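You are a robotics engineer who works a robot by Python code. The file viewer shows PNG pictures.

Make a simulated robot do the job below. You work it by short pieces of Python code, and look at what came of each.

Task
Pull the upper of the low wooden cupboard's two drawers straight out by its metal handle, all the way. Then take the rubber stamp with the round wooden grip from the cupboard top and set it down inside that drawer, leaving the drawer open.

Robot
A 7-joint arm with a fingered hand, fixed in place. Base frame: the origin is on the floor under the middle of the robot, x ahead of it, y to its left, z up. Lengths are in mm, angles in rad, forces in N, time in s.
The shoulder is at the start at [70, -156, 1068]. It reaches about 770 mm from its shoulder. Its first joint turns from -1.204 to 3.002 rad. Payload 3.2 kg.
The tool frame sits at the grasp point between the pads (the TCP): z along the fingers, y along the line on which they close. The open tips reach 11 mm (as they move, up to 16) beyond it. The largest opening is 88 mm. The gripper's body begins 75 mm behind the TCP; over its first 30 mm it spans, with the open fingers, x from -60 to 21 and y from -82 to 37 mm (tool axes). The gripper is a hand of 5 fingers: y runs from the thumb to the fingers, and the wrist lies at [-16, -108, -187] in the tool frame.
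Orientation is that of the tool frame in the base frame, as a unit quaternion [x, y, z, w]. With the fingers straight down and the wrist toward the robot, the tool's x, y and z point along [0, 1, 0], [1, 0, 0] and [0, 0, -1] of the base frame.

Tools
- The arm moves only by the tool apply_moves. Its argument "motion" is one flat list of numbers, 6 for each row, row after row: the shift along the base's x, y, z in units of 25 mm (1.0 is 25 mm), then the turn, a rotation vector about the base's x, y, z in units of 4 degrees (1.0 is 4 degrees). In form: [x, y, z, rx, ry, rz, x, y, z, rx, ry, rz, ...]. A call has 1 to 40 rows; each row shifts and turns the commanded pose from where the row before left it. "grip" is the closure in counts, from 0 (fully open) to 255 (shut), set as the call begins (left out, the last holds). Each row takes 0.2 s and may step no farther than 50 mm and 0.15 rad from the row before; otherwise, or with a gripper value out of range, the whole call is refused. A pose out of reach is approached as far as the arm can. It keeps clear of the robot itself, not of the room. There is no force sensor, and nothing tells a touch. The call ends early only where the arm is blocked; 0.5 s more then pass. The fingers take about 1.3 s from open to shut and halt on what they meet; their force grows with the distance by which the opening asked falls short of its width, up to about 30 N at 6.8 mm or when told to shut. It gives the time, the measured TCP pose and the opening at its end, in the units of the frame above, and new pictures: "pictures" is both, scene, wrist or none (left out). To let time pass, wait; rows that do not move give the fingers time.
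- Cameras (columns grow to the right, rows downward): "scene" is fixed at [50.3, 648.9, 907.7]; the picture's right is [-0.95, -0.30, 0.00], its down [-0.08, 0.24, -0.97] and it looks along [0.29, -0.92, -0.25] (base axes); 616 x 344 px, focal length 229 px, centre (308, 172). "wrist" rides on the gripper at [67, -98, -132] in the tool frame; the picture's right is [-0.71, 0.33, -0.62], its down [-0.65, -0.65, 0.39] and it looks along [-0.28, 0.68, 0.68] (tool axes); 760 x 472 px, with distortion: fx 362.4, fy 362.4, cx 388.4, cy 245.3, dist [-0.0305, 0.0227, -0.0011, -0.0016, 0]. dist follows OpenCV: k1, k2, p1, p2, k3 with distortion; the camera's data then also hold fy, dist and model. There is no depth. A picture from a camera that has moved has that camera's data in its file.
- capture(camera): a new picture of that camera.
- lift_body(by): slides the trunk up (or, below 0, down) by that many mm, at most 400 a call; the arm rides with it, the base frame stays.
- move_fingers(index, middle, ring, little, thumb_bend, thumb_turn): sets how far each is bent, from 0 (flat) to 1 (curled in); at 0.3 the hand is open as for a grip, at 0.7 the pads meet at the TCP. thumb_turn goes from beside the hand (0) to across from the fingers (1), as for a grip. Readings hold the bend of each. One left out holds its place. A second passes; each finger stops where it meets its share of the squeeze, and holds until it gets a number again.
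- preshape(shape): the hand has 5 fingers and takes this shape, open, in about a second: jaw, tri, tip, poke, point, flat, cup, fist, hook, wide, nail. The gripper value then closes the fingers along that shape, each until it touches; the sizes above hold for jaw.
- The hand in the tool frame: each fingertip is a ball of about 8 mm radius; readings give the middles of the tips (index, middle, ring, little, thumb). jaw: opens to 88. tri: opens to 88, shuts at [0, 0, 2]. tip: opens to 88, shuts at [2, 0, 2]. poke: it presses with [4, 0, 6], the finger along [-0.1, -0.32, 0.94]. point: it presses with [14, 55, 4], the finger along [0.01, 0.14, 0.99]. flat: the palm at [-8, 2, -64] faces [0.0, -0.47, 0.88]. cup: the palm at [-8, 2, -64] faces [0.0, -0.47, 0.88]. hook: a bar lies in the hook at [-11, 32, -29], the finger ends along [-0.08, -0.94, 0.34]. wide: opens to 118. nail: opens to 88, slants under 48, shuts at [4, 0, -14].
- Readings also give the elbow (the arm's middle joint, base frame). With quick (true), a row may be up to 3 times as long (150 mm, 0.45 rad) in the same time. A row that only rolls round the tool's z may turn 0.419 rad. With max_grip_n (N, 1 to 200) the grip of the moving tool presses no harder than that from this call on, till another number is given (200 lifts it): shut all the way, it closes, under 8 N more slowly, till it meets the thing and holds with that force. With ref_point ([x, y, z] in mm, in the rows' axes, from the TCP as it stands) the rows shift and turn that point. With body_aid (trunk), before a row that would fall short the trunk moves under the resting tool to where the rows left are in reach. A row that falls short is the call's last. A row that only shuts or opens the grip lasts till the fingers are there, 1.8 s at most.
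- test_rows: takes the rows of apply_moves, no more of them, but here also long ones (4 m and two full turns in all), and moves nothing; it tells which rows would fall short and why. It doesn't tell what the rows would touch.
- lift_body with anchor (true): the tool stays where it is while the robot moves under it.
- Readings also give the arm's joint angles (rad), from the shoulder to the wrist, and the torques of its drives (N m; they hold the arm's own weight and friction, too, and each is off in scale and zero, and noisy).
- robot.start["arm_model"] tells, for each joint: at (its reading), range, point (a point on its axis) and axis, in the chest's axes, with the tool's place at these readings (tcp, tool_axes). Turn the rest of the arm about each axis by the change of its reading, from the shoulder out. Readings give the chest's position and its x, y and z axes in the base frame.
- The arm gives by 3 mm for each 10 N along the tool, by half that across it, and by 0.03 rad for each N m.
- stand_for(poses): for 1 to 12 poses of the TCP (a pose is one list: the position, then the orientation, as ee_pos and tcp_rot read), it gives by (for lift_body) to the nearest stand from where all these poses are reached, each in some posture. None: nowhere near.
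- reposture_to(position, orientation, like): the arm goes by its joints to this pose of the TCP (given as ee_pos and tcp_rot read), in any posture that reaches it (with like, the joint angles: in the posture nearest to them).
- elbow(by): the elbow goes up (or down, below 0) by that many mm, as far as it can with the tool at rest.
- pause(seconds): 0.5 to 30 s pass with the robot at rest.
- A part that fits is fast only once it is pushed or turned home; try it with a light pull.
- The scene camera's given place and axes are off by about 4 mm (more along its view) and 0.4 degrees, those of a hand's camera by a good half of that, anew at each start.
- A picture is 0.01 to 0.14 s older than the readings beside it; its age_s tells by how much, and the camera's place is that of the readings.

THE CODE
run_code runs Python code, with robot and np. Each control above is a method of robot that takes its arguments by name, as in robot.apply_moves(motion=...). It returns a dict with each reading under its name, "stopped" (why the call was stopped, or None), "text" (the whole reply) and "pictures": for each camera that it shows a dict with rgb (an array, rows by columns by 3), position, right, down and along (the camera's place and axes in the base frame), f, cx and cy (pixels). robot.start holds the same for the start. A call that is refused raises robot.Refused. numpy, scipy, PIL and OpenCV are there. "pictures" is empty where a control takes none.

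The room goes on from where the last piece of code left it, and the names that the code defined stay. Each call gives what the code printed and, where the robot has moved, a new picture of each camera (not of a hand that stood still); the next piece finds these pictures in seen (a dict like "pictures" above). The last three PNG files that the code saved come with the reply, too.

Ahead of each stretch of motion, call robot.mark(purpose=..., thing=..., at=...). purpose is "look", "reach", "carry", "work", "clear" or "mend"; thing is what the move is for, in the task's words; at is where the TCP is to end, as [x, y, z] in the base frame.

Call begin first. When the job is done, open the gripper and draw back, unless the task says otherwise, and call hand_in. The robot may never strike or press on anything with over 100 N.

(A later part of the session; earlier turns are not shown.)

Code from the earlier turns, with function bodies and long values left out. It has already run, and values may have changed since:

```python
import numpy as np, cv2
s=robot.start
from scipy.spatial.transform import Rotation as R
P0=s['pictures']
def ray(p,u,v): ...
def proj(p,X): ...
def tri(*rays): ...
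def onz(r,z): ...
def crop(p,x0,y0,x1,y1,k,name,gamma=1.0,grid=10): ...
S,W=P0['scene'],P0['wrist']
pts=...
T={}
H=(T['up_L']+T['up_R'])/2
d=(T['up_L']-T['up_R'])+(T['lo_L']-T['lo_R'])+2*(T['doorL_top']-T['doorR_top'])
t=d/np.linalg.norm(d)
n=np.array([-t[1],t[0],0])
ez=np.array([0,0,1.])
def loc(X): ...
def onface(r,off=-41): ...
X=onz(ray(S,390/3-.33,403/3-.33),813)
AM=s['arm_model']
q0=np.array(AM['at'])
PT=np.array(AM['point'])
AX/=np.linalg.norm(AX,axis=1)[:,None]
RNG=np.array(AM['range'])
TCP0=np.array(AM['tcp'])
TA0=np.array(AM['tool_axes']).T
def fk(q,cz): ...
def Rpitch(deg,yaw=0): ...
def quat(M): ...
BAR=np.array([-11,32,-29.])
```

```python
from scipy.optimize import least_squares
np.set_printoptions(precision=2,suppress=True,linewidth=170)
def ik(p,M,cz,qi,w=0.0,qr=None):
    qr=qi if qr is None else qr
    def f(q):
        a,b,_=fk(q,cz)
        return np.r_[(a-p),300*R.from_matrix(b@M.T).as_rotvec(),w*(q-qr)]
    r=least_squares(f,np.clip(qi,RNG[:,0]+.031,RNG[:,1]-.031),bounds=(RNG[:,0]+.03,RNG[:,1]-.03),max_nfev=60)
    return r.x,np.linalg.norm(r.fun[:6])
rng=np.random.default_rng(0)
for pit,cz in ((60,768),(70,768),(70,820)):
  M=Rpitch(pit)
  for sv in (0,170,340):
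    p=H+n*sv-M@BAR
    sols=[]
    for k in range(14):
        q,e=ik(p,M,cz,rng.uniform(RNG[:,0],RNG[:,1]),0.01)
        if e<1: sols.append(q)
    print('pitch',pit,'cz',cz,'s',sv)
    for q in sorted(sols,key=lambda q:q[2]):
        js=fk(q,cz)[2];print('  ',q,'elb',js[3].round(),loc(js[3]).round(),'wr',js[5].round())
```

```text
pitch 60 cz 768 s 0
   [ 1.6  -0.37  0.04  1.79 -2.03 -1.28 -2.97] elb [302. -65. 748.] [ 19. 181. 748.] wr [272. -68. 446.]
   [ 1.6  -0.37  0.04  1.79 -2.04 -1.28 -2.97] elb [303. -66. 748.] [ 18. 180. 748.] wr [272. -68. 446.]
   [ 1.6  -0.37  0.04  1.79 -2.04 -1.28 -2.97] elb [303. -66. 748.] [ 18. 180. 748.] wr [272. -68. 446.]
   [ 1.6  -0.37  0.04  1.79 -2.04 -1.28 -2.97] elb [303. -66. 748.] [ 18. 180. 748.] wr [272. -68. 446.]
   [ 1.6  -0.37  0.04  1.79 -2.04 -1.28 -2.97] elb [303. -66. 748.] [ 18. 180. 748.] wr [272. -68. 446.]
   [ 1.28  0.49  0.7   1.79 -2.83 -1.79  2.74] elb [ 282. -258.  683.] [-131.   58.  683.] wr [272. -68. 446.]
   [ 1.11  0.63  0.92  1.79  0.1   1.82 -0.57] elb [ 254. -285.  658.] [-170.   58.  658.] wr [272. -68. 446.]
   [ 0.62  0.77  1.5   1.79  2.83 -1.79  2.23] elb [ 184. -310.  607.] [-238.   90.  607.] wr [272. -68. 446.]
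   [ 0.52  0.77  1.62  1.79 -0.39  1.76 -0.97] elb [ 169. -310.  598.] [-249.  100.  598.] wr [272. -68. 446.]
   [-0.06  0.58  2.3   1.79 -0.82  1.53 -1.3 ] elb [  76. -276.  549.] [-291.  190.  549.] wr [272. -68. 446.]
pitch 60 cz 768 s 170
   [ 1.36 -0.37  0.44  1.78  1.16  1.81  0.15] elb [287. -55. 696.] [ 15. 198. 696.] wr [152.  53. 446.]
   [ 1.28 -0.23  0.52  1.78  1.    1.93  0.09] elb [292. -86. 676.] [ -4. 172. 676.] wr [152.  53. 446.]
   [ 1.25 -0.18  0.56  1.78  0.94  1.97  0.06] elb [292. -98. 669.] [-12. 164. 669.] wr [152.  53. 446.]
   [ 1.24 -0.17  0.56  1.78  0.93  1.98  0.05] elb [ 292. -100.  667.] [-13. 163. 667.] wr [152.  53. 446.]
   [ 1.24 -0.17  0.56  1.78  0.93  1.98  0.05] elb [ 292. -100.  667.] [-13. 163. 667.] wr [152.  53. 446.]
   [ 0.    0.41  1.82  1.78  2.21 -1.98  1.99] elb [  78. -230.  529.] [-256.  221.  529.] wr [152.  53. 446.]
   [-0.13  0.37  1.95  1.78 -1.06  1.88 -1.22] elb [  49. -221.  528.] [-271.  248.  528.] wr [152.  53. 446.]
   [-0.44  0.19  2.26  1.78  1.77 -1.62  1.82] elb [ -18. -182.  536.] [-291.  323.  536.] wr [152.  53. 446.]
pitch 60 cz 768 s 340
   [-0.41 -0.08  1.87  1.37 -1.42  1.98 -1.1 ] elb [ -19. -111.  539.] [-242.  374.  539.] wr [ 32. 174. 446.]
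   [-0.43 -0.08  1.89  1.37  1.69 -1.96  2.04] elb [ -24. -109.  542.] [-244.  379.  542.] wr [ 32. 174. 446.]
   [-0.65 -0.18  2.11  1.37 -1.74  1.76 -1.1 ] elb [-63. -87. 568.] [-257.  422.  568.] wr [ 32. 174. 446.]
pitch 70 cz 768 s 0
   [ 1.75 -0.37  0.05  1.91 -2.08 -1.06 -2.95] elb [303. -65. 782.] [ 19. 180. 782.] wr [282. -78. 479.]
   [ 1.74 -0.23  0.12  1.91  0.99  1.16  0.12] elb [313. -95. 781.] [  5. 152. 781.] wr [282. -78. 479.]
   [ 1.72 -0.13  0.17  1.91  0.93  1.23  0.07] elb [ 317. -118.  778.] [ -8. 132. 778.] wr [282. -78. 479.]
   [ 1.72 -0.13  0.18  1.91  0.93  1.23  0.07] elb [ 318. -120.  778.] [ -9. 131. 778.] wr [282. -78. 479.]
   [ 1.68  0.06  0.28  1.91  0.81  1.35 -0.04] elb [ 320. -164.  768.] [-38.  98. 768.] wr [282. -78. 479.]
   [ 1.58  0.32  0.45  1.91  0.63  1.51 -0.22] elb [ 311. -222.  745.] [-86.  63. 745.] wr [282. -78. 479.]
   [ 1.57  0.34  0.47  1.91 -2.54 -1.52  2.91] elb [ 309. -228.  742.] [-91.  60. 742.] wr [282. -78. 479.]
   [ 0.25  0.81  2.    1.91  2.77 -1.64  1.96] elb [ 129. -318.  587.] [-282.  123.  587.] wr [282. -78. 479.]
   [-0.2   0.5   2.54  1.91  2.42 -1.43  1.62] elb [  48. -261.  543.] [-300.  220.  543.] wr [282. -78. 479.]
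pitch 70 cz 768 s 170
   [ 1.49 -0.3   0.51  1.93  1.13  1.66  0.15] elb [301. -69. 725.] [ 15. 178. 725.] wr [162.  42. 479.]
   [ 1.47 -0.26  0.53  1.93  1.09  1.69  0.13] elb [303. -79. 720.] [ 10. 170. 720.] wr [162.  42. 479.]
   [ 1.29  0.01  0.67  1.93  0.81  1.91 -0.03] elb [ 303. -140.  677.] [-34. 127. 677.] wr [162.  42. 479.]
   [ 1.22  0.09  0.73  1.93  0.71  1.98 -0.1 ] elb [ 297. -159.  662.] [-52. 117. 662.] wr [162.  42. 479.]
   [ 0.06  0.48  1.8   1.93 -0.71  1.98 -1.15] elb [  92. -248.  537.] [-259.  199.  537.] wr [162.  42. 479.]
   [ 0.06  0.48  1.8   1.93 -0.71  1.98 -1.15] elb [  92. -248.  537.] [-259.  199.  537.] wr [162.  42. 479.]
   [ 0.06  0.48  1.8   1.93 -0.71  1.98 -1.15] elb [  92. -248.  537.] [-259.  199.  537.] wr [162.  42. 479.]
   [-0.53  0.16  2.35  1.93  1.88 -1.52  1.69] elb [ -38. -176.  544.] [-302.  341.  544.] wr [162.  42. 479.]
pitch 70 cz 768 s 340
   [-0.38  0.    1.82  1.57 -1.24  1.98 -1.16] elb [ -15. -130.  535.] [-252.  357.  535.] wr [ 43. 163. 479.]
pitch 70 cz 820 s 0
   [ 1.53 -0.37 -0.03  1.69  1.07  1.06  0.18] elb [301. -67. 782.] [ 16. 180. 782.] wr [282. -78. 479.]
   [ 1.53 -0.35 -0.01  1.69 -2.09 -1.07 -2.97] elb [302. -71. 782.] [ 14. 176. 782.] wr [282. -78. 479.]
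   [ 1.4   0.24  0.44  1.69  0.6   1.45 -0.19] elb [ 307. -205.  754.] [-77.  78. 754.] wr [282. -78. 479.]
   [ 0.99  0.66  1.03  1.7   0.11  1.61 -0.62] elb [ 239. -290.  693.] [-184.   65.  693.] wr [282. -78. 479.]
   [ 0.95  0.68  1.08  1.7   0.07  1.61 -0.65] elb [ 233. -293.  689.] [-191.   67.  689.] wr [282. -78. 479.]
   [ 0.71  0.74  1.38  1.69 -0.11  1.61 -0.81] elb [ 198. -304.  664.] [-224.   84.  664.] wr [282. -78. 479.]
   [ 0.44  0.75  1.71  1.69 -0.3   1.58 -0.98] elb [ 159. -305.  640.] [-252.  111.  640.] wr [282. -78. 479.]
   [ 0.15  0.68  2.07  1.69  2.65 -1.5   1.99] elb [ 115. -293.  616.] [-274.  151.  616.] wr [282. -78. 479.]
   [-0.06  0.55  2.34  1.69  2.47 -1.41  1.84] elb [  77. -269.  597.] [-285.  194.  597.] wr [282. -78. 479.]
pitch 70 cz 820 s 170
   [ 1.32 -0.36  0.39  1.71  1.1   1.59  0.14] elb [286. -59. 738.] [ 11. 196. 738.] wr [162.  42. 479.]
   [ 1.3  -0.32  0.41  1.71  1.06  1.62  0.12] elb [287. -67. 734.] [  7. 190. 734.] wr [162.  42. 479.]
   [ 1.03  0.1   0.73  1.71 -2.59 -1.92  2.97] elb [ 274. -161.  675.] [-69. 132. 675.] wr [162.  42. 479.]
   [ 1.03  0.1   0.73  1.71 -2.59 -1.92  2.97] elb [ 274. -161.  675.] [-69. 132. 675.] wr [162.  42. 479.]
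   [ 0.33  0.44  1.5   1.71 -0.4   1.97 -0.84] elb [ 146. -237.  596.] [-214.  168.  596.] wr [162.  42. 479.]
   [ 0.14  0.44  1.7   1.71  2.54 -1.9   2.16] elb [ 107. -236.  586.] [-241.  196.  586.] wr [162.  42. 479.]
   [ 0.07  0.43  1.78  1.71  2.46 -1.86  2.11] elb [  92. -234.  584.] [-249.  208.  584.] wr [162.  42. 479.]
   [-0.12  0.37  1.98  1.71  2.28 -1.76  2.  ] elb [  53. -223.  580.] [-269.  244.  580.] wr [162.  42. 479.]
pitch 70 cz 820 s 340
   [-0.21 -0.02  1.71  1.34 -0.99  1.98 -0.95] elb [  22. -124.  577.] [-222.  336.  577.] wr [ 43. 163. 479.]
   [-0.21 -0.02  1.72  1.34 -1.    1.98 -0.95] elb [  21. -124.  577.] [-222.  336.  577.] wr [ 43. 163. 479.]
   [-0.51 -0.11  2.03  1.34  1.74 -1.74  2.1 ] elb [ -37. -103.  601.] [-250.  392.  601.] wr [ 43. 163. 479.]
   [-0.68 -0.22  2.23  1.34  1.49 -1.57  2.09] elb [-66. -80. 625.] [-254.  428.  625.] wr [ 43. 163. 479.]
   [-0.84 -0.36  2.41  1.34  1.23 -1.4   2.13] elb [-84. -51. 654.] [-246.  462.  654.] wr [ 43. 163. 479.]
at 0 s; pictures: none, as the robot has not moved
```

```python
import time
def swivel_family(p,M,cz,q3s,qi):
    out=[]
    for q3 in q3s:
        def f(x):
            q=np.r_[x[:2],q3,x[2:]]
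            a,b,_=fk(q,cz);return np.r_[a-p,300*R.from_matrix(b@M.T).as_rotvec()]
        x0=np.r_[qi[:2],qi[3:]]
        r=least_squares(f,x0,method='lm',max_nfev=150)
        q=np.r_[r.x[:2],q3,r.x[2:]]
        if np.linalg.norm(r.fun)<1: out.append(q);qi=q
    return out
t0=time.time()
for pit,cz in ((75,800),(75,868),(88,868),(88,930)):
  M=Rpitch(pit);print('==== pitch',pit,'cz',cz)
  for sv in (0,150,280,360):
    p=H+n*sv-M@BAR
    fam=swivel_family(p,M,cz,np.arange(0.0,2.5,0.3),np.array([1.5,-0.3,0,1.7,1.1,1.3,0.1]))
    print(' s',sv)
    for q in fam:
        m=np.minimum(q-RNG[:,0],RNG[:,1]-q).min()
        if m>-0.1: print('    ',q,'m %.2f'%m,'elb',loc(fk(q,cz)[2][3]).round())
print(time.time()-t0)
```

```text
==== pitch 75 cz 800
 s 0
     [ 1.68 -0.37  0.    1.83  1.03  0.95  0.2 ] m 0.03 elb [ 19. 179. 798.]
     [ 1.61  0.13  0.3   1.84  0.75  1.28 -0.09] m 0.53 elb [-50.  88. 782.]
     [ 1.42  0.49  0.6   1.84  0.48  1.47 -0.37] m 0.54 elb [-125.   50.  744.]
     [ 1.19  0.69  0.9   1.84  0.26  1.56 -0.59] m 0.45 elb [-179.   48.  709.]
     [ 0.94  0.8   1.2   1.84  0.09  1.59 -0.77] m 0.42 elb [-217.   60.  680.]
     [ 0.68  0.84  1.5   1.84 -0.06  1.59 -0.92] m 0.42 elb [-245.   79.  654.]
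     [ 0.42  0.83  1.8   1.83 -0.2   1.57 -1.06] m 0.43 elb [-267.  104.  631.]
     [ 0.16  0.75  2.1   1.83 -0.36  1.53 -1.22] m 0.47 elb [-285.  138.  608.]
     [-0.08  0.6   2.4   1.83 -0.54  1.44 -1.41] m 0.17 elb [-296.  187.  584.]
 s 150
 s 280
     [ 1.18 -0.44  0.6   1.7   1.13  1.8   0.14] m -0.04 elb [ 11. 228. 695.]
     [-0.18  0.2   1.8   1.7  -0.92  1.94 -1.11] m 0.06 elb [-253.  290.  554.]
     [-0.51  0.06  2.1   1.7  -1.27  1.68 -1.25] m 0.33 elb [-283.  361.  576.]
     [-0.86 -0.22  2.4   1.7  -1.68  1.31 -1.28] m 0.17 elb [-278.  448.  629.]
 s 360
     [-0.36 -0.03  1.8   1.47 -1.13  1.93 -1.05] m 0.08 elb [-243.  361.  566.]
     [-0.68 -0.16  2.1   1.47 -1.52  1.65 -1.13] m 0.24 elb [-266.  423.  604.]
     [-1.01 -0.42  2.4   1.47 -1.99  1.31 -1.06] m -0.02 elb [-251.  486.  667.]
==== pitch 75 cz 868
 s 0
     [ 1.39 -0.25  0.    1.53  0.98  1.01  0.11] m 0.15 elb [ -2. 159. 798.]
     [ 1.34  0.09  0.3   1.53  0.71  1.23 -0.1 ] m 0.49 elb [-52. 103. 786.]
     [ 1.21  0.36  0.6   1.53  0.46  1.37 -0.32] m 0.64 elb [-109.   76.  762.]
     [ 1.02  0.54  0.9   1.53  0.23  1.44 -0.52] m 0.57 elb [-158.   73.  737.]
     [ 0.81  0.64  1.2   1.53  0.04  1.46 -0.69] m 0.55 elb [-195.   83.  713.]
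     [ 0.58  0.68  1.5   1.53 -0.13  1.45 -0.84] m 0.55 elb [-225.  102.  692.]
     [ 0.35  0.67  1.8   1.53 -0.3   1.42 -0.99] m 0.59 elb [-247.  128.  672.]
     [ 0.13  0.6   2.1   1.53 -0.47  1.36 -1.14] m 0.47 elb [-264.  163.  654.]
     [-0.07  0.46  2.4   1.53 -0.66  1.26 -1.3 ] m 0.17 elb [-272.  209.  636.]
 s 150
     [ 1.24 -0.32  0.3   1.59  1.02  1.42  0.1 ] m 0.08 elb [  1. 190. 767.]
     [ 1.07  0.03  0.6   1.59  0.64  1.66 -0.12] m 0.35 elb [-58. 139. 728.]
     [ 0.85  0.27  0.9   1.59  0.29  1.78 -0.36] m 0.23 elb [-119.  126.  693.]
     [ 0.61  0.4   1.2   1.59 -0.03  1.81 -0.59] m 0.20 elb [-171.  137.  666.]
     [ 0.35  0.45  1.5   1.59 -0.31  1.77 -0.78] m 0.23 elb [-212.  163.  647.]
     [ 0.1   0.43  1.8   1.59 -0.56  1.69 -0.96] m 0.31 elb [-245.  201.  633.]
     [-0.15  0.34  2.1   1.59 -0.82  1.56 -1.12] m 0.45 elb [-269.  251.  627.]
     [-0.38  0.16  2.4   1.59 -1.09  1.36 -1.26] m 0.17 elb [-277.  316.  630.]
 s 280
     [ 0.84 -0.3   0.6   1.39  0.79  1.82 -0.04] m 0.10 elb [-36. 230. 696.]
     [ 0.62 -0.06  0.9   1.39  0.33  1.96 -0.28] m 0.05 elb [-93. 214. 657.]
     [ 0.37  0.08  1.2   1.39 -0.1   1.99 -0.53] m 0.02 elb [-148.  226.  632.]
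     [ 0.12  0.14  1.5   1.39 -0.49  1.92 -0.75] m 0.08 elb [-196.  255.  620.]
     [-0.14  0.12  1.8   1.38 -0.84  1.79 -0.93] m 0.22 elb [-232.  297.  620.]
     [-0.39  0.02  2.1   1.38 -1.18  1.6  -1.05] m 0.41 elb [-255.  350.  633.]
     [-0.63 -0.17  2.4   1.38 -1.53  1.35 -1.1 ] m 0.17 elb [-256.  410.  661.]
 s 360
     [ 0.59 -0.46  0.6   1.12  0.76  1.89 -0.09] m -0.06 elb [-50. 297. 677.]
     [ 0.4  -0.27  0.9   1.12  0.29  2.   -0.29] m 0.01 elb [-94. 288. 647.]
     [ 0.19 -0.15  1.2   1.12 -0.18  2.01 -0.51] m -0.00 elb [-140.  299.  629.]
     [-0.04 -0.1   1.5   1.12 -0.61  1.94 -0.7 ] m 0.07 elb [-181.  325.  624.]
     [-0.27 -0.12  1.8   1.12 -1.    1.8  -0.84] m 0.21 elb [-212.  360.  632.]
     [-0.49 -0.21  2.1   1.12 -1.37  1.62 -0.92] m 0.19 elb [-229.  403.  652.]
     [-0.7  -0.37  2.4   1.12 -1.75  1.41 -0.92] m 0.03 elb [-227.  445.  682.]
==== pitch 88 cz 868
 s 0
     [ 1.55 -0.2   0.    1.65  0.89  0.74  0.12] m 0.20 elb [ -3. 143. 835.]
     [ 1.49  0.19  0.3   1.65  0.72  0.98 -0.17] m 0.59 elb [-64.  81. 823.]
     [ 1.34  0.48  0.6   1.65  0.54  1.14 -0.42] m 0.86 elb [-128.   55.  795.]
     [ 1.14  0.66  0.9   1.65  0.38  1.24 -0.63] m 0.77 elb [-176.   53.  766.]
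     [ 0.91  0.76  1.2   1.65  0.24  1.29 -0.79] m 0.72 elb [-211.   64.  740.]
     [ 0.68  0.8   1.5   1.65  0.12  1.31 -0.94] m 0.69 elb [-238.   82.  717.]
     [ 0.43  0.79  1.8   1.65  0.    1.32 -1.08] m 0.69 elb [-258.  105.  695.]
     [ 0.2   0.72  2.1   1.65 -0.13  1.31 -1.24] m 0.47 elb [-274.  137.  673.]
     [-0.02  0.58  2.4   1.65 -0.29  1.27 -1.43] m 0.17 elb [-283.  181.  650.]
 s 150
     [ 1.44 -0.29  0.3   1.77  1.01  1.14  0.14] m 0.11 elb [  9. 174. 810.]
     [ 1.23  0.13  0.6   1.77  0.68  1.44 -0.13] m 0.53 elb [-61. 107. 764.]
     [ 0.98  0.39  0.9   1.77  0.39  1.59 -0.39] m 0.42 elb [-129.   93.  722.]
     [ 0.72  0.53  1.2   1.77  0.14  1.65 -0.61] m 0.36 elb [-182.  106.  690.]
     [ 0.44  0.58  1.5   1.77 -0.07  1.66 -0.81] m 0.35 elb [-223.  132.  666.]
     [ 0.17  0.56  1.8   1.77 -0.28  1.62 -1.  ] m 0.39 elb [-256.  169.  648.]
     [-0.1   0.47  2.1   1.77 -0.5   1.54 -1.19] m 0.47 elb [-281.  220.  636.]
     [-0.36  0.27  2.4   1.77 -0.74  1.39 -1.41] m 0.17 elb [-292.  290.  632.]
 s 280
 s 360
==== pitch 88 cz 930
 s 0
     [ 1.29 -0.14  0.    1.34  0.91  0.74  0.02] m 0.26 elb [-23. 144. 835.]
     [ 1.25  0.13  0.3   1.34  0.72  0.91 -0.19] m 0.53 elb [-66. 103. 826.]
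     [ 1.14  0.35  0.6   1.34  0.53  1.03 -0.39] m 0.75 elb [-113.   83.  809.]
     [ 0.98  0.51  0.9   1.34  0.36  1.11 -0.57] m 0.90 elb [-154.   81.  788.]
     [ 0.79  0.6   1.2   1.34  0.2   1.15 -0.74] m 0.86 elb [-187.   90.  768.]
     [ 0.59  0.63  1.5   1.34  0.06  1.17 -0.89] m 0.84 elb [-214.  106.  749.]
     [ 0.39  0.62  1.8   1.34 -0.09  1.16 -1.04] m 0.77 elb [-234.  130.  731.]
     [ 0.19  0.56  2.1   1.34 -0.24  1.14 -1.2 ] m 0.47 elb [-248.  160.  713.]
     [ 0.02  0.43  2.4   1.34 -0.4   1.09 -1.37] m 0.17 elb [-254.  200.  697.]
 s 150
     [ 1.16 -0.2   0.3   1.47  0.89  1.16  0.03] m 0.20 elb [-20. 172. 809.]
     [ 1.02  0.09  0.6   1.47  0.6   1.34 -0.18] m 0.49 elb [-73. 134. 780.]
     [ 0.83  0.29  0.9   1.47  0.34  1.44 -0.39] m 0.56 elb [-126.  125.  752.]
     [ 0.61  0.41  1.2   1.47  0.1   1.49 -0.58] m 0.52 elb [-172.  135.  729.]
     [ 0.38  0.46  1.5   1.47 -0.12  1.49 -0.76] m 0.52 elb [-209.  159.  711.]
     [ 0.15  0.44  1.8   1.47 -0.33  1.45 -0.93] m 0.56 elb [-238.  192.  697.]
     [-0.08  0.36  2.1   1.46 -0.55  1.37 -1.1 ] m 0.47 elb [-259.  236.  689.]
     [-0.28  0.19  2.4   1.46 -0.79  1.23 -1.28] m 0.17 elb [-266.  292.  687.]
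 s 280
     [ 0.95 -0.49  0.3   1.31  1.08  1.32  0.07] m -0.09 elb [ -9. 256. 784.]
     [ 0.81 -0.22  0.6   1.31  0.72  1.52 -0.09] m 0.18 elb [-50. 217. 748.]
     [ 0.61 -0.01  0.9   1.31  0.36  1.64 -0.29] m 0.37 elb [-102.  205.  717.]
     [ 0.39  0.12  1.2   1.31  0.02  1.68 -0.5 ] m 0.33 elb [-151.  215.  696.]
     [ 0.16  0.17  1.5   1.31 -0.29  1.65 -0.69] m 0.36 elb [-193.  241.  684.]
     [-0.07  0.15  1.8   1.31 -0.59  1.57 -0.87] m 0.44 elb [-226.  279.  681.]
     [-0.3   0.06  2.1   1.31 -0.89  1.43 -1.02] m 0.46 elb [-247.  327.  688.]
     [-0.51 -0.11  2.4   1.31 -1.2   1.24 -1.13] m 0.17 elb [-250.  382.  706.]
 s 360
     [ 0.59 -0.39  0.6   1.08  0.72  1.59 -0.12] m 0.01 elb [-59. 283. 731.]
     [ 0.42 -0.22  0.9   1.08  0.33  1.69 -0.29] m 0.18 elb [-100.  275.  706.]
     [ 0.22 -0.11  1.2   1.08 -0.05  1.71 -0.47] m 0.29 elb [-142.  285.  690.]
     [ 0.02 -0.06  1.5   1.08 -0.41  1.67 -0.64] m 0.33 elb [-179.  308.  684.]
     [-0.2  -0.08  1.8   1.08 -0.75  1.58 -0.79] m 0.32 elb [-207.  341.  688.]
     [-0.4  -0.16  2.1   1.08 -1.09  1.43 -0.9 ] m 0.24 elb [-223.  380.  702.]
     [-0.58 -0.3   2.4   1.08 -1.44  1.25 -0.96] m 0.10 elb [-224.  422.  725.]
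3.953437089920044
at 0 s; pictures: none, as the robot has not moved
```

```python
from scipy.interpolate import CubicSpline
from scipy.spatial.transform import Slerp
def base(tt,nn,z): return np.array([H[0],H[1],0])+tt*t+nn*n+z*ez
def rows_from(poses,p0,M0):
    out=[];p,M=np.array(p0,float),M0
    for pp,MM in poses:
        out+=list((pp-p)/25)+list(np.degrees(R.from_matrix(MM@M.T).as_rotvec())/4);p,M=pp,MM
    return [float(v) for v in out]
def path(pts,Ms,N,ease=True):
    pts=np.array(pts,float);d=np.r_[0,np.cumsum(np.linalg.norm(np.diff(pts,axis=0),axis=1)+1e-6)];d/=d[-1]
    cs=CubicSpline(d,pts,bc_type='natural');sl=Slerp(d,R.from_matrix(np.array(Ms)))
    u=np.arange(1,N+1)/N
    if ease: u=0.45*u+0.55*(0.5-0.5*np.cos(np.pi*u))
    u=np.clip(u,0,1)
    return [(cs(x),sl(x).as_matrix()) for x in u]
p_st=np.array(s['ee_pos']);M_st=R.from_quat(s['tcp_rot']).as_matrix()
M75=Rpitch(75)
pts=[p_st,base(-70,-25,985),base(50,45,920),base(45,95,790),base(15,105,660)]
Ms=[M_st,Rpitch(90,30),Rpitch(85,15),Rpitch(80,5),M75]
A=path(pts,Ms,20)
q=q0.copy()
for p,M in A:
    q,e=ik(p,M,1068,q,2.0);js=fk(q,1068)[2]
    print(loc(p).round(),q,'e%.1f'%e,'elb',loc(js[3]).round(),'wr',loc(js[5]).round())
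r=robot.test_rows(motion=rows_from(A,p_st,M_st));print(r)
```

```text
[-208.  -13.  988.] [ 2.67 -0.37 -1.41  2.38 -1.88  1.27  1.24] e0.1 elb [ -85.  245. 1282.] wr [-294.   54. 1175.]
[-189.  -17.  989.] [ 2.92 -0.37 -1.22  2.39 -2.    1.05  1.4 ] e0.1 elb [-119.  282. 1301.] wr [-273.   52. 1176.]
[-167.  -22.  990.] [ 2.94 -0.37 -1.12  2.38 -1.98  0.98  1.49] e8.2 elb [-120.  284. 1302.] wr [-253.   43. 1174.]
[-141.  -27.  990.] [ 2.94 -0.37 -1.02  2.35 -1.95  0.91  1.59] e18.0 elb [-117.  283. 1301.] wr [-229.   32. 1171.]
[-112.  -29.  989.] [ 2.94 -0.37 -0.91  2.33 -1.93  0.83  1.71] e28.1 elb [-114.  282. 1300.] wr [-198.   22. 1166.]
[-80. -27. 986.] [ 2.94 -0.37 -0.77  2.29 -1.93  0.73  1.86] e38.7 elb [-111.  282. 1298.] wr [-162.   16. 1160.]
[-45. -18. 980.] [ 2.94 -0.37 -0.61  2.27 -1.92  0.59  2.02] e50.7 elb [-107.  283. 1296.] wr [-119.   18. 1147.]
[-11.  -4. 970.] [ 2.94 -0.37 -0.42  2.26 -1.94  0.41  2.23] e61.2 elb [-102.  284. 1294.] wr [ -71.   32. 1127.]
[ 19.  15. 954.] [ 2.94 -0.37 -0.18  2.27 -2.19  0.18  2.68] e65.1 elb [ -97.  287. 1291.] wr [ -20.   64. 1101.]
[ 43.  36. 932.] [ 2.94  0.72  0.41  2.45 -1.74 -1.1   1.88] e0.1 elb [-274.  123. 1253.] wr [  -7.  148. 1110.]
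[ 56.  55. 904.] [ 2.78  0.58  0.51  2.45 -1.79 -1.12  2.14] e0.0 elb [-226.  121. 1262.] wr [  11.  174. 1079.]
[ 58.  71. 870.] [ 2.63  0.45  0.56  2.45 -1.86 -1.16  2.37] e0.0 elb [-181.  118. 1258.] wr [  18.  196. 1043.]
[ 54.  84. 835.] [ 2.48  0.33  0.58  2.44 -1.93 -1.22  2.58] e0.0 elb [-139.  115. 1244.] wr [  19.  214. 1004.]
[ 47.  93. 800.] [ 2.33  0.23  0.58  2.41 -1.99 -1.27  2.76] e0.0 elb [-102.  113. 1221.] wr [ 18. 228. 967.]
[ 40.  99. 768.] [ 2.2   0.15  0.56  2.36 -2.04 -1.32  2.89] e0.0 elb [ -72.  113. 1195.] wr [ 14. 238. 932.]
[ 33. 102. 740.] [ 2.05  0.12  0.54  2.31 -2.11 -1.39  2.97] e0.0 elb [ -56.  105. 1162.] wr [ 10. 245. 900.]
[ 28. 103. 714.] [ 1.87  0.19  0.56  2.25 -2.22 -1.51  2.97] e0.0 elb [ -60.   85. 1119.] wr [  6. 250. 872.]
[ 23. 104. 692.] [ 1.74  0.23  0.57  2.18 -2.3  -1.58  2.97] e0.0 elb [ -64.   76. 1086.] wr [  3. 253. 848.]
[ 18. 105. 674.] [ 1.64  0.25  0.58  2.13 -2.36 -1.63  2.97] e0.0 elb [ -68.   73. 1061.] wr [  1. 256. 828.]
[ 15. 105. 660.] [ 1.56  0.26  0.59  2.08 -2.4  -1.65  2.97] e0.0 elb [ -71.   73. 1043.] wr [ -1. 257. 813.]
{'stopped': None, 'text': 'would fall short: row 3, 4, 5, 6, 7, 8, 9, 10, 11, 12, 13, 14, 15, 16, 17, 18, 19, 20 (row 3: joint 2, 6 at its end (1 is at the shoulder); short by 8.0 mm and 0.017 rad; another posture of the arm reaches the last pose; with body_aid the robot looks for a place from which the rows are in reach)\nfingertips at the last pose, as now bent (base frame): [[393.0, -148.0, 675.0], [381.0, -163.0, 671.0], [367.0, -175.0, 675.0], [348.0, -181.0, 692.0], [318.0, -85.0, 645.0]]', 'would fall short': 'row 3, 4, 5, 6, 7, 8, 9, 10, 11, 12, 13, 14, 15, 16, 17, 18, 19, 20 (row 3: joint 2, 6 at its end (1 is at the shoulder); short by 8.0 mm and 0.017 rad; another posture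 of the arm reaches the last pose; with body_aid the robot looks for a place from which the rows are in reach)', 'fingertips at the last pose, as now bent (base frame)': [[393.0, -148.0, 675.0], [381.0, -163.0, 671.0], [367.0, -175.0, 675.0], [348.0, -181.0, 692.0], [318.0, -85.0, 645.0]], 'pictures': {}}
at 0 s; pictures: scene, wrist
```

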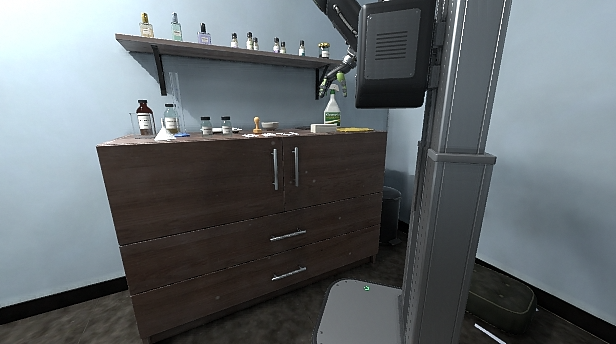

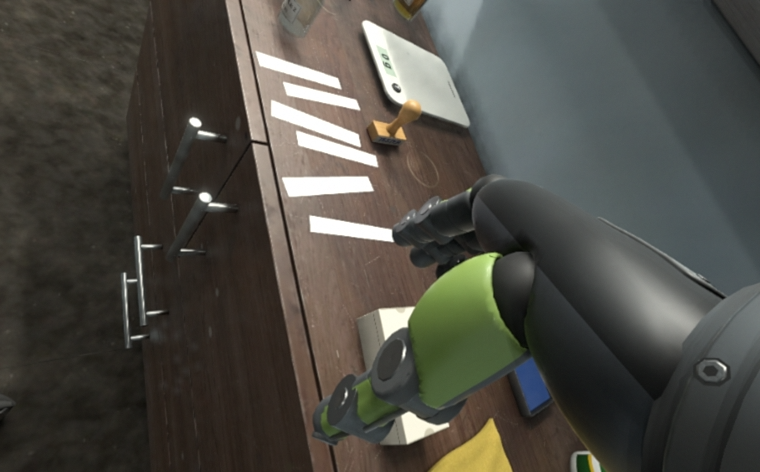

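```python
HP=np.array([[x,y,z] for x in (-61,24) for y,z in ((62,11),(-61,11),(62,-50),(-82,-90))]+[[67,-98,-132],[90,-98,-132]],float)
def show_joint_path(qa,qb,cz,N=12):
    for u in np.linspace(0,1,N+1):
        q=qa+(qb-qa)*u;p,M,js=fk(q,cz)
        hp=np.array([loc(p+M@h) for h in HP])
        pa=fk(qa,cz)[0];pb=fk(qb,cz)[0];dl=np.linalg.norm(np.cross(p-pa,pb-pa))/np.linalg.norm(pb-pa)
        print('%.2f'%u,'tcp',loc(p).round(),'off %d'%dl,'z',M[:,2],'hand n>=%d z>=%d'%(hp[:,1].min(),hp[:,2].min()),'elb',loc(js[3]).round(),'wr',loc(js[5]).round())
for q3 in (1.2,1.9):
    fam=swivel_family(base(15,105,660),M75,1068,np.arange(0,q3+.01,0.1),np.array([1.5,-0.3,0,1.7,1.1,1.3,0.1]))
    qb=fam[-1];print(qb);show_joint_path(q0,qb,1068)
```

```text
[ 0.94  0.72  1.2   2.08  0.13  1.91 -0.72]
0.00 tcp [-222.   -8.  988.] off 0 z [ 0. -0. -1.] hand n>=-95 z>=977 elb [ -58.  207. 1253.] wr [-310.   56. 1175.]
0.08 tcp [-179.  -10.  922.] off 23 z [-0.03  0.09 -1.  ] hand n>=-98 z>=905 elb [ -52.  172. 1230.] wr [-286.   21. 1108.]
0.17 tcp [-137.    7.  857.] off 28 z [-0.02  0.2  -0.98] hand n>=-81 z>=831 elb [ -49.  141. 1201.] wr [-265.    9. 1032.]
0.25 tcp [-96.  38. 801.] off 17 z [ 0.01  0.33 -0.95] hand n>=-50 z>=763 elb [ -50.  115. 1169.] wr [-245.   21.  957.]
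0.33 tcp [-57.  77. 756.] off 5 z [ 0.08  0.44 -0.89] hand n>=-13 z>=708 elb [ -54.   95. 1136.] wr [-227.   54.  889.]
0.42 tcp [-21. 114. 726.] off 30 z [ 0.18  0.52 -0.84] hand n>=22 z>=669 elb [ -62.   80. 1102.] wr [-207.  100.  835.]
0.50 tcp [ 12. 143. 707.] off 53 z [ 0.31  0.54 -0.78] hand n>=51 z>=645 elb [ -73.   70. 1069.] wr [-184.  152.  798.]
0.58 tcp [ 39. 161. 697.] off 70 z [ 0.43  0.5  -0.76] hand n>=71 z>=632 elb [ -88.   63. 1038.] wr [-156.  204.  778.]
0.67 tcp [ 58. 165. 690.] off 77 z [ 0.52  0.39 -0.76] hand n>=77 z>=625 elb [-105.   59. 1011.] wr [-125.  246.  772.]
0.75 tcp [ 65. 158. 683.] off 72 z [ 0.55  0.24 -0.8 ] hand n>=71 z>=623 elb [-125.   58.  987.] wr [-91. 275. 777.]
0.83 tcp [ 60. 142. 676.] off 55 z [ 0.5   0.07 -0.86] hand n>=61 z>=623 elb [-148.   59.  967.] wr [-56. 287. 787.]
0.92 tcp [ 43. 124. 667.] off 30 z [ 0.37 -0.08 -0.92] hand n>=51 z>=626 elb [-172.   61.  951.] wr [-25. 280. 800.]
1.00 tcp [ 15. 105. 660.] off 0 z [ 0.18 -0.18 -0.97] hand n>=42 z>=633 elb [-198.   64.  940.] wr [ -1. 257. 813.]
[ 0.24  0.73  1.9   2.08 -0.37  1.85 -1.18]
0.00 tcp [-222.   -8.  988.] off 0 z [ 0. -0. -1.] hand n>=-95 z>=977 elb [ -58.  207. 1253.] wr [-310.   56. 1175.]
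0.08 tcp [-177.   12.  896.] off 19 z [-0.14  0.11 -0.98] hand n>=-79 z>=869 elb [ -45.  165. 1217.] wr [-276.   16. 1088.]
0.17 tcp [-138.   66.  811.] off 40 z [-0.23  0.26 -0.94] hand n>=-23 z>=775 elb [ -38.  131. 1173.] wr [-250.   16.  989.]
0.25 tcp [-102.  143.  749.] off 85 z [-0.26  0.43 -0.86] hand n>=55 z>=705 elb [ -37.  107. 1124.] wr [-232.   55.  897.]
0.33 tcp [-64. 226. 716.] off 144 z [-0.23  0.6  -0.76] hand n>=137 z>=657 elb [ -44.   92. 1075.] wr [-217.  122.  827.]
0.42 tcp [-21. 298. 709.] off 202 z [-0.12  0.74 -0.66] hand n>=204 z>=640 elb [ -58.   85. 1027.] wr [-199.  202.  785.]
0.50 tcp [ 26. 344. 720.] off 245 z [ 0.05  0.82 -0.57] hand n>=245 z>=645 elb [-77.  85. 984.] wr [-174.  279.  771.]
0.58 tcp [ 72. 356. 734.] off 264 z [ 0.25  0.8  -0.55] hand n>=256 z>=658 elb [-102.   89.  947.] wr [-139.  340.  778.]
0.67 tcp [108. 336. 741.] off 256 z [ 0.43  0.68 -0.59] hand n>=241 z>=667 elb [-131.   97.  916.] wr [-98. 374. 795.]
0.75 tcp [125. 290. 734.] off 220 z [ 0.53  0.49 -0.69] hand n>=205 z>=665 elb [-163.  107.  893.] wr [-56. 379. 812.]
0.83 tcp [115. 229. 713.] off 160 z [ 0.52  0.25 -0.82] hand n>=148 z>=654 elb [-199.  117.  878.] wr [-22. 357. 821.]
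0.92 tcp [ 77. 165. 685.] off 84 z [ 0.39  0.01 -0.92] hand n>=92 z>=641 elb [-236.  127.  872.] wr [ -2. 314. 820.]
1.00 tcp [ 15. 105. 660.] off 0 z [ 0.18 -0.18 -0.97] hand n>=42 z>=633 elb [-273.  135.  873.] wr [ -1. 257. 813.]
at 0 s; pictures: none, as the robot has not moved
```

```python
for uv in [(358,317),(380,308),(415,307),(382,444),(448,424)]:
    print('box',loc(onz(ray(W,*uv),850)).round())
HP=np.array([[x,y,z] for x in (-61,24) for y,z in ((62,11),(-61,11),(62,-50),(-82,-90))]+[[67,-98,-132],[90,-98,-132],[-16,-108,-187]],float)
def boxd(P,lo,hi): return np.linalg.norm(np.maximum(0,np.maximum(np.array(lo)-P,P-np.array(hi))),axis=1)
def clear(p,M,js=None):
    P=np.array([loc(p+M@h) for h in HP])
    d=np.minimum.reduce([boxd(P,(-600,-520,0),(600,-41,815)),boxd(P,(-54,-41,598),(54,7,773)),boxd(P,(-330,-200,813),(-150,-80,855))]).min()
    return d
def evalpath(qa,qb,cz,N=24):
    pa=fk(qa,cz)[0];pb=fk(qb,cz)[0];c=1e9;off=0;zm=1e9
    for u in np.linspace(0,1,N+1):
        p,M,js=fk(qa+(qb-qa)*u,cz);c=min(c,clear(p,M));off=max(off,np.linalg.norm(np.cross(p-pa,pb-pa))/np.linalg.norm(pb-pa));zm=min(zm,p[2])
    return round(c),round(off),round(pb[2]-zm)
for z in (680,740,800):
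  for nn in (110,150):
    for pit in (60,75):
      fam=swivel_family(base(15,nn,z),Rpitch(pit),1068,np.arange(0,2.11,0.15),np.array([1.5,-0.3,0,1.7,1.1,1.3,0.1]))
      for q in fam:
        m=np.minimum(q-RNG[:,0],RNG[:,1]-q).min()
        if m>0.03 and round(q[2]/0.15)%2==0: print(z,nn,pit,q,'m%.2f'%m,evalpath(q0,q,1068))
```

```text
box [-204.  -96.  850.]
box [-199. -125.  850.]
box [-203. -173.  850.]
box [-311.  -89.  850.]
box [-321. -172.  850.]
680 110 60 [ 1.44  0.11  0.6   1.99  0.77  1.95 -0.09] m0.05 (0, 130, 0)
680 110 60 [-0.09  0.53  2.1   1.99 -0.95  1.82 -1.36] m0.18 (26, 375, 0)
680 110 75 [ 1.63  0.25  0.6   2.15  0.79  1.67 -0.16] m0.34 (0, 124, 0)
680 110 75 [ 1.3   0.58  0.9   2.15  0.44  1.88 -0.47] m0.12 (0, 55, 0)
680 110 75 [ 0.98  0.73  1.2   2.15  0.16  1.96 -0.72] m0.05 (0, 66, 0)
680 110 75 [ 0.67  0.78  1.5   2.15 -0.07  1.97 -0.94] m0.04 (0, 139, 0)
680 110 75 [ 0.36  0.76  1.8   2.15 -0.29  1.93 -1.14] m0.07 (12, 222, 0)
680 110 75 [ 0.04  0.67  2.1   2.15 -0.52  1.85 -1.35] m0.16 (19, 319, 0)
680 150 60 [ 1.43 -0.06  0.6   1.97  0.93  1.97  0.02] m0.04 (0, 165, 0)
680 150 60 [-0.2   0.41  2.1   1.97 -1.11  1.83 -1.39] m0.18 (30, 378, 0)
680 150 75 [ 1.65  0.03  0.6   2.15  0.96  1.66 -0.01] m0.35 (0, 161, 0)
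680 150 75 [ 1.26  0.44  0.9   2.15  0.51  1.97 -0.36] m0.03 (0, 78, 0)
680 150 75 [-0.08  0.54  2.1   2.15 -0.7   1.88 -1.4 ] m0.13 (26, 327, 0)
740 110 60 [ 1.73  0.04  0.6   2.2   1.    1.89 -0.01] m0.12 (0, 146, 0)
740 110 60 [-0.05  0.57  2.1   2.2  -0.94  1.94 -1.52] m0.07 (32, 348, 0)
740 110 75 [ 1.92  0.2   0.6   2.33  0.99  1.59 -0.13] m0.18 (0, 141, 0)
740 110 75 [ 1.51  0.62  0.9   2.33  0.6   1.94 -0.47] m0.07 (0, 64, 4)
740 150 60 [ 1.85 -0.32  0.6   2.18  1.33  1.71  0.15] m0.08 (0, 206, 0)
740 150 60 [-0.19  0.43  2.1   2.18 -1.15  1.92 -1.58] m0.09 (36, 358, 0)
800 110 75 [ 2.4  -0.04  0.6   2.47  1.33  1.25 -0.11] m0.04 (1, 178, 0)
800 110 75 [ 1.79  0.62  0.9   2.47  0.85  1.92 -0.45] m0.04 (0, 90, 12)
800 150 75 [ 1.86  0.37  0.9   2.47  1.07  1.9  -0.23] m0.04 (0, 133, 10)
at 0 s; pictures: none, as the robot has not moved
```

```python
from scipy.optimize import minimize
Lm=np.stack([t,n,ez]);H0=np.array([H[0],H[1],0])
def clear(p,M):
    P=((p+HP@M.T)-H0)@Lm.T
    return np.minimum.reduce([boxd(P,(-600,-520,0),(600,-41,815)),boxd(P,(-54,-41,598),(54,7,773)),boxd(P,(-330,-200,813),(-190,-85,855))]).min()
def selfd(js,p,M,cz):
    P=np.vstack([js[5],js[6],(js[3]+js[5])/2,(js[3]+3*js[5])/4,p+HP@M.T])
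    return np.minimum(boxd(P,(-110,-95,cz-150),(75,95,cz+120)),boxd(P,(-260,-70,0),(-100,70,1500)))
def bez(qa,qb,c,u):
    c1=qa+(qb-qa)/3+c[:7];c2=qa+2*(qb-qa)/3+c[7:]
    return (1-u)**3*qa+3*u*(1-u)**2*c1+3*u*u*(1-u)*c2+u**3*qb
def optpath(qa,qb,cz,N=16,cl=65):
    def res(c):
        r=[];pp=None
        for u in np.linspace(0,1,N+1):
            q=bez(qa,qb,c,u);p,M,js=fk(q,cz)
            if pp is not None:
                r+=list((p-pp)/40)+list(R.from_matrix(M@MM.T).as_rotvec()/0.12)+list((q-qq)/0.35)
            r+=[max(0,cl-clear(p,M))/4]+list(np.maximum(0,75-selfd(js,p,M,cz)[:4])/5)
            r+=list(np.maximum(0,min(0.06+u,0.16)-np.minimum(q-RNG[:,0],RNG[:,1]-q))*30)
            pp,MM,qq=p,M,q
        return np.array(r)
    return least_squares(res,np.zeros(14),max_nfev=25).x
goal=base(15,100,640)
fam=swivel_family(goal,M75,1068,np.arange(0,1.81,0.15),np.array([1.5,-0.3,0,1.7,1.1,1.3,0.1]))
qb=fam[-1];print(qb)
t0=time.time();c=optpath(q0,qb,1068);print(time.time()-t0)
A=[]
for u in np.linspace(0,1,21)[1:]:
    q=bez(q0,qb,c,u);p,M,js=fk(q,1068);A.append((p,M))
    print(loc(p).round(),q,'z',M[:,2],'y',M[:,1],'cl',round(clear(p,M)),'elb',loc(js[3]).round())
r=robot.test_rows(motion=rows_from(A,p_st,M_st));print(r['text'])
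```

```text
[ 0.32  0.74  1.8   2.   -0.32  1.82 -1.09]
4.676363468170166
[-241.   21.  960.] [ 2.4  -0.17 -1.61  2.36 -1.84  1.58  0.98] z [-0.03  0.11 -0.99] y [ 1.    0.06 -0.02] cl 88 elb [ -81.  171. 1254.]
[-250.   47.  933.] [ 2.36 -0.01 -1.59  2.36 -1.87  1.65  0.85] z [-0.04  0.22 -0.97] y [ 0.99  0.11 -0.01] cl 73 elb [-104.  137. 1245.]
[-252.   70.  907.] [ 2.3   0.14 -1.55  2.35 -1.87  1.71  0.73] z [-0.03  0.32 -0.95] y [0.99 0.14 0.02] cl 71 elb [-124.  108. 1229.]
[-249.   90.  882.] [ 2.22  0.27 -1.48  2.36 -1.85  1.76  0.61] z [ 0.    0.39 -0.92] y [0.99 0.15 0.07] cl 63 elb [-143.   82. 1208.]
[-243.  107.  856.] [ 2.14  0.39 -1.39  2.36 -1.8   1.79  0.5 ] z [ 0.04  0.45 -0.89] y [0.98 0.14 0.12] cl 70 elb [-160.   62. 1182.]
[-235.  122.  830.] [ 2.04  0.49 -1.27  2.36 -1.72  1.82  0.4 ] z [ 0.09  0.48 -0.87] y [0.98 0.11 0.17] cl 77 elb [-176.   47. 1155.]
[-225.  135.  804.] [ 1.93  0.58 -1.13  2.36 -1.63  1.84  0.31] z [ 0.15  0.5  -0.85] y [0.98 0.06 0.21] cl 81 elb [-190.   36. 1126.]
[-215.  147.  778.] [ 1.82  0.67 -0.97  2.36 -1.53  1.85  0.22] z [ 0.21  0.49 -0.85] y [0.97 0.01 0.24] cl 93 elb [-203.   31. 1098.]
[-203.  158.  753.] [ 1.7   0.73 -0.79  2.36 -1.41  1.85  0.13] z [ 0.26  0.46 -0.85] y [ 0.96 -0.05  0.27] cl 106 elb [-215.   29. 1071.]
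[-189.  168.  728.] [ 1.57  0.79 -0.6   2.35 -1.29  1.85  0.04] z [ 0.3   0.41 -0.86] y [ 0.95 -0.11  0.28] cl 119 elb [-226.   30. 1045.]
[-175.  176.  706.] [ 1.44  0.84 -0.39  2.34 -1.16  1.85 -0.05] z [ 0.34  0.35 -0.87] y [ 0.94 -0.17  0.29] cl 130 elb [-236.   34. 1022.]
[-159.  183.  685.] [ 1.3   0.87 -0.17  2.33 -1.03  1.84 -0.15] z [ 0.36  0.29 -0.89] y [ 0.93 -0.23  0.3 ] cl 138 elb [-244.   40. 1001.]
[-141.  188.  667.] [ 1.17  0.89  0.06  2.31 -0.9   1.83 -0.24] z [ 0.36  0.22 -0.91] y [ 0.91 -0.28  0.3 ] cl 140 elb [-250.   48.  981.]
[-120.  191.  651.] [ 1.04  0.9   0.3   2.29 -0.77  1.82 -0.34] z [ 0.36  0.15 -0.92] y [ 0.89 -0.34  0.29] cl 134 elb [-255.   56.  964.]
[-97. 190. 640.] [ 0.9   0.9   0.54  2.26 -0.66  1.81 -0.44] z [ 0.34  0.09 -0.93] y [ 0.87 -0.4   0.29] cl 124 elb [-259.   66.  947.]
[-71. 186. 632.] [ 0.77  0.89  0.79  2.22 -0.55  1.8  -0.55] z [ 0.32  0.03 -0.95] y [ 0.85 -0.45  0.28] cl 113 elb [-261.   76.  932.]
[-44. 176. 629.] [ 0.65  0.87  1.04  2.18 -0.46  1.8  -0.67] z [ 0.3  -0.02 -0.95] y [ 0.82 -0.51  0.27] cl 98 elb [-263.   87.  917.]
[-19. 159. 629.] [ 0.53  0.83  1.3   2.13 -0.39  1.8  -0.8 ] z [ 0.27 -0.07 -0.96] y [ 0.78 -0.57  0.26] cl 80 elb [-264.   99.  903.]
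[  3. 134. 633.] [ 0.42  0.79  1.55  2.07 -0.34  1.8  -0.94] z [ 0.23 -0.13 -0.96] y [ 0.74 -0.63  0.26] cl 58 elb [-264.  112.  890.]
[ 15. 100. 640.] [ 0.32  0.74  1.8   2.   -0.32  1.82 -1.09] z [ 0.18 -0.18 -0.97] y [ 0.68 -0.69  0.26] cl 30 elb [-264.  125.  878.]
would fall short: row 20 (row 20: joint 1, 2 at its end (1 is at the shoulder); short by 12.0 mm and 0.035 rad; another posture of the arm reaches the last pose; with body_aid the robot looks for a place from which the rows are in reach)
fingertips at the last pose, as now bent (base frame): [[396.0, -151.0, 655.0], [385.0, -167.0, 652.0], [371.0, -178.0, 655.0], [352.0, -185.0, 672.0], [321.0, -88.0, 626.0]]
at 0 s; pictures: scene, wrist
```

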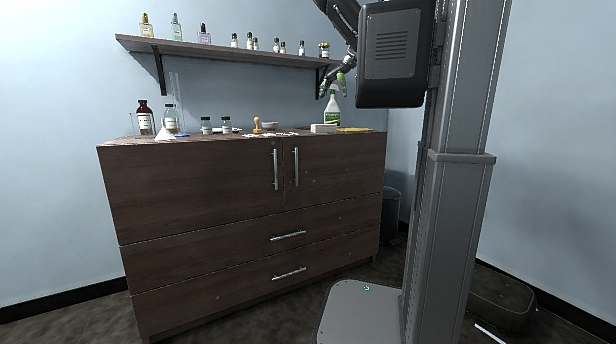

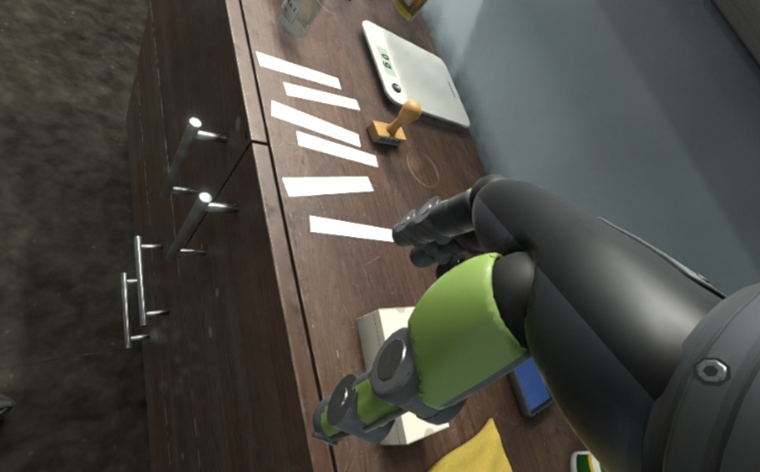

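```python
q=q0.copy();Q=[]
for p,M in A:
    q,e=ik(p,M,1068,q,2.0);Q.append(q)
goal=base(15,120,660)
fam=swivel_family(goal,M75,1068,np.arange(0,1.81,0.15),np.array([1.5,-0.3,0,1.7,1.1,1.3,0.1]))
print(fam[-3],fam[-1])
for k in (2,3,4,5,6,7,8,10,12,15,19):
    print(k,loc(A[k][0]).round(),Q[k],evalpath(Q[k],fam[-3],1068),evalpath(Q[k],fam[-1],1068))
show_joint_path(Q[5],fam[-3],1068)
```

```text
[ 0.61  0.73  1.5   2.08 -0.12  1.95 -0.92] [ 0.3   0.72  1.8   2.08 -0.34  1.9  -1.12]
2 [-252.   70.  907.] [ 2.47  0.14 -1.54  2.35 -1.97  1.57  0.78] (31, 104, 0) (46, 175, 0)
3 [-249.   90.  882.] [ 2.48  0.29 -1.5   2.36 -1.98  1.56  0.68] (33, 92, 0) (50, 158, 0)
4 [-243.  107.  856.] [ 2.49  0.43 -1.46  2.36 -1.97  1.53  0.59] (31, 80, 0) (50, 141, 0)
5 [-235.  122.  830.] [ 2.5   0.58 -1.42  2.36 -1.94  1.49  0.49] (28, 68, 0) (50, 122, 0)
6 [-225.  135.  804.] [ 2.51  0.74 -1.39  2.36 -1.9   1.44  0.39] (18, 57, 0) (50, 102, 0)
7 [-215.  147.  778.] [ 2.52  0.89 -1.36  2.36 -1.83  1.39  0.27] (4, 51, 0) (41, 82, 0)
8 [-203.  158.  753.] [ 2.54  1.05 -1.34  2.36 -1.75  1.35  0.13] (0, 62, 0) (24, 63, 0)
10 [-175.  176.  706.] [ 2.57  1.36 -1.3   2.34 -1.55  1.29 -0.18] (0, 113, 0) (0, 81, 0)
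12 [-141.  188.  667.] [ 2.62  1.67 -1.25  2.31 -1.31  1.3  -0.5 ] (0, 177, 0) (0, 151, 0)
15 [-71. 186. 632.] [ 2.75  2.11 -1.16  2.22 -0.98  1.41 -0.95] (0, 287, 33) (0, 275, 32)
19 [ 15. 100. 640.] [ 2.94  2.54 -0.83  2.07 -0.66  1.6  -1.39] (0, 317, 35) (0, 324, 33)
0.00 tcp [-235.  122.  830.] off 0 z [ 0.09  0.48 -0.87] hand n>=24 z>=782 elb [-239.   82. 1220.] wr [-402.  124.  967.]
0.08 tcp [-196.  109.  808.] off 13 z [ 0.14  0.49 -0.86] hand n>=13 z>=755 elb [-221.   63. 1194.] wr [-372.  106.  934.]
0.17 tcp [-152.  105.  785.] off 18 z [ 0.2   0.5  -0.84] hand n>=13 z>=728 elb [-205.   48. 1165.] wr [-337.  101.  897.]
0.25 tcp [-107.  110.  764.] off 20 z [ 0.28  0.52 -0.8 ] hand n>=20 z>=704 elb [-193.   38. 1134.] wr [-301.  111.  859.]
0.33 tcp [-63. 120. 748.] off 28 z [ 0.37  0.53 -0.76] hand n>=32 z>=684 elb [-184.   32. 1101.] wr [-265.  132.  826.]
0.42 tcp [-24. 131. 735.] off 41 z [ 0.47  0.51 -0.72] hand n>=45 z>=669 elb [-179.   31. 1069.] wr [-228.  162.  799.]
0.50 tcp [ 10. 139. 726.] off 55 z [ 0.56  0.46 -0.69] hand n>=54 z>=658 elb [-177.   33. 1037.] wr [-191.  196.  781.]
0.58 tcp [ 37. 144. 719.] off 65 z [ 0.62  0.37 -0.69] hand n>=56 z>=651 elb [-178.   38. 1008.] wr [-154.  230.  773.]
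0.67 tcp [ 53. 143. 712.] off 67 z [ 0.65  0.25 -0.71] hand n>=55 z>=645 elb [-183.   46.  980.] wr [-118.  259.  773.]
0.75 tcp [ 59. 138. 702.] off 62 z [ 0.63  0.12 -0.77] hand n>=53 z>=640 elb [-191.   56.  956.] wr [-84. 280. 780.]
0.83 tcp [ 55. 131. 690.] off 47 z [ 0.54 -0.01 -0.84] hand n>=52 z>=636 elb [-202.   68.  934.] wr [-51. 290. 791.]
0.92 tcp [ 39. 124. 675.] off 26 z [ 0.39 -0.12 -0.91] hand n>=52 z>=633 elb [-215.   81.  916.] wr [-23. 287. 802.]
1.00 tcp [ 15. 120. 660.] off 0 z [ 0.18 -0.18 -0.97] hand n>=57 z>=633 elb [-231.   94.  901.] wr [ -1. 272. 813.]
at 0 s; pictures: none, as the robot has not moved
```

```python
def pose(r): return np.array(r['ee_pos'],float),R.from_quat(r['tcp_rot']).as_matrix()
def rep(r):
    p,M=pose(r);print('t',r['time'],'stopped',r['stopped'],'tcp',p,'loc',loc(p),'w',r.get('gripper_width'))
    print('  q',r['joint angles'],'tau',r['joint torques'],'elb',loc(r['elbow']).round(),'cz',r['chest position'][2]);print('  bend',r['bend'],'tips',r['fingertips'])
def fl(x): return [float(v) for v in x]
grasp=H-M75@BAR
robot.mark(purpose='reach',thing="upper drawer's metal handle",at=fl(grasp))
r=robot.preshape(shape='hook');rep(r)
A1=[]
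for u in (0.03,0.075,0.125,0.17,0.2):
    p,M,_=fk(bez(q0,qb,c,u),1068);A1.append((p,M))
r=robot.apply_moves(motion=rows_from(A1,p_st,M_st));rep(r)
qn=np.array(r['joint angles']);qg=fam[-1]
print(evalpath(qn,qg,1068));show_joint_path(qn,qg,1068)
```

```text
t 1.6 stopped None tcp [ 263.5 -369.7  987.2] loc [-223.13   -8.8   987.2 ] w 40.1
  q [2.429, -0.337, -1.59, 2.36, -1.777, 1.492, 1.124] tau [5.94, -2.27, -3.45, -3.8, 0.84, 0.43, 0.01] elb [ -57.  205. 1253.] cz 1068.0
  bend [0.63, 0.51, 0.56, 0.67, 0.93, 0.12] tips [[8.8, 32.2, -15.6], [-11.1, 36.2, -11.8], [-31.3, 31.9, -13.9], [-51.2, 22.3, -25.7], [45.2, 36.9, -37.8]]
t 3.2 stopped None tcp [ 176.6 -316.9  884.1] loc [-247.76   89.86  884.1 ] w 40.1
  q [2.47, 0.272, -1.501, 2.361, -1.972, 1.574, 0.684] tau [3.78, -5.44, -2.57, -1.56, 0.28, 0.95, 0.01] elb [-171.  110. 1248.] cz 1068.0
  bend [0.65, 0.54, 0.61, 0.71, 0.92, 0.14] tips [[9.1, 30.8, -16.2], [-10.7, 35.0, -12.2], [-31.5, 28.8, -15.9], [-51.5, 19.5, -27.7], [45.5, 36.6, -37.4]]
(50, 160, 0)
0.00 tcp [-247.   89.  885.] off 0 z [ 0.01  0.39 -0.92] hand n>=-7 z>=846 elb [-172.  110. 1249.] wr [-395.   89. 1043.]
0.08 tcp [-202.   94.  842.] off 2 z [-0.02  0.44 -0.9 ] hand n>=0 z>=798 elb [-154.   82. 1212.] wr [-359.   66.  988.]
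0.17 tcp [-153.  116.  801.] off 15 z [-0.    0.52 -0.86] hand n>=24 z>=748 elb [-141.   61. 1170.] wr [-322.   68.  927.]
0.25 tcp [-104.  150.  768.] off 44 z [ 0.05  0.6  -0.8 ] hand n>=59 z>=707 elb [-132.   48. 1126.] wr [-287.   94.  869.]
0.33 tcp [-56. 189. 746.] off 80 z [ 0.14  0.68 -0.72] hand n>=97 z>=678 elb [-130.   42. 1082.] wr [-252.  137.  821.]
0.42 tcp [-11. 223. 736.] off 116 z [ 0.26  0.71 -0.65] hand n>=129 z>=663 elb [-132.   43. 1040.] wr [-218.  190.  788.]
0.50 tcp [ 31. 245. 734.] off 143 z [ 0.39  0.69 -0.6 ] hand n>=152 z>=658 elb [-140.   49. 1001.] wr [-182.  245.  773.]
0.58 tcp [ 65. 251. 734.] off 158 z [ 0.52  0.61 -0.6 ] hand n>=161 z>=658 elb [-152.   58.  966.] wr [-144.  291.  771.]
0.67 tcp [ 88. 240. 732.] off 156 z [ 0.61  0.47 -0.64] hand n>=152 z>=658 elb [-168.   71.  937.] wr [-106.  324.  780.]
0.75 tcp [ 96. 216. 722.] off 137 z [ 0.63  0.29 -0.72] hand n>=130 z>=654 elb [-188.   85.  912.] wr [-69. 338. 793.]
0.83 tcp [ 87. 185. 706.] off 102 z [ 0.56  0.1  -0.82] hand n>=104 z>=648 elb [-210.  100.  894.] wr [-36. 332. 805.]
0.92 tcp [ 59. 151. 683.] off 54 z [ 0.4  -0.06 -0.91] hand n>=78 z>=639 elb [-236.  115.  881.] wr [-12. 309. 812.]
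1.00 tcp [ 15. 120. 660.] off 0 z [ 0.18 -0.18 -0.97] hand n>=57 z>=633 elb [-262.  130.  874.] wr [ -1. 272. 813.]
at 3 s; pictures: scene, wrist
```

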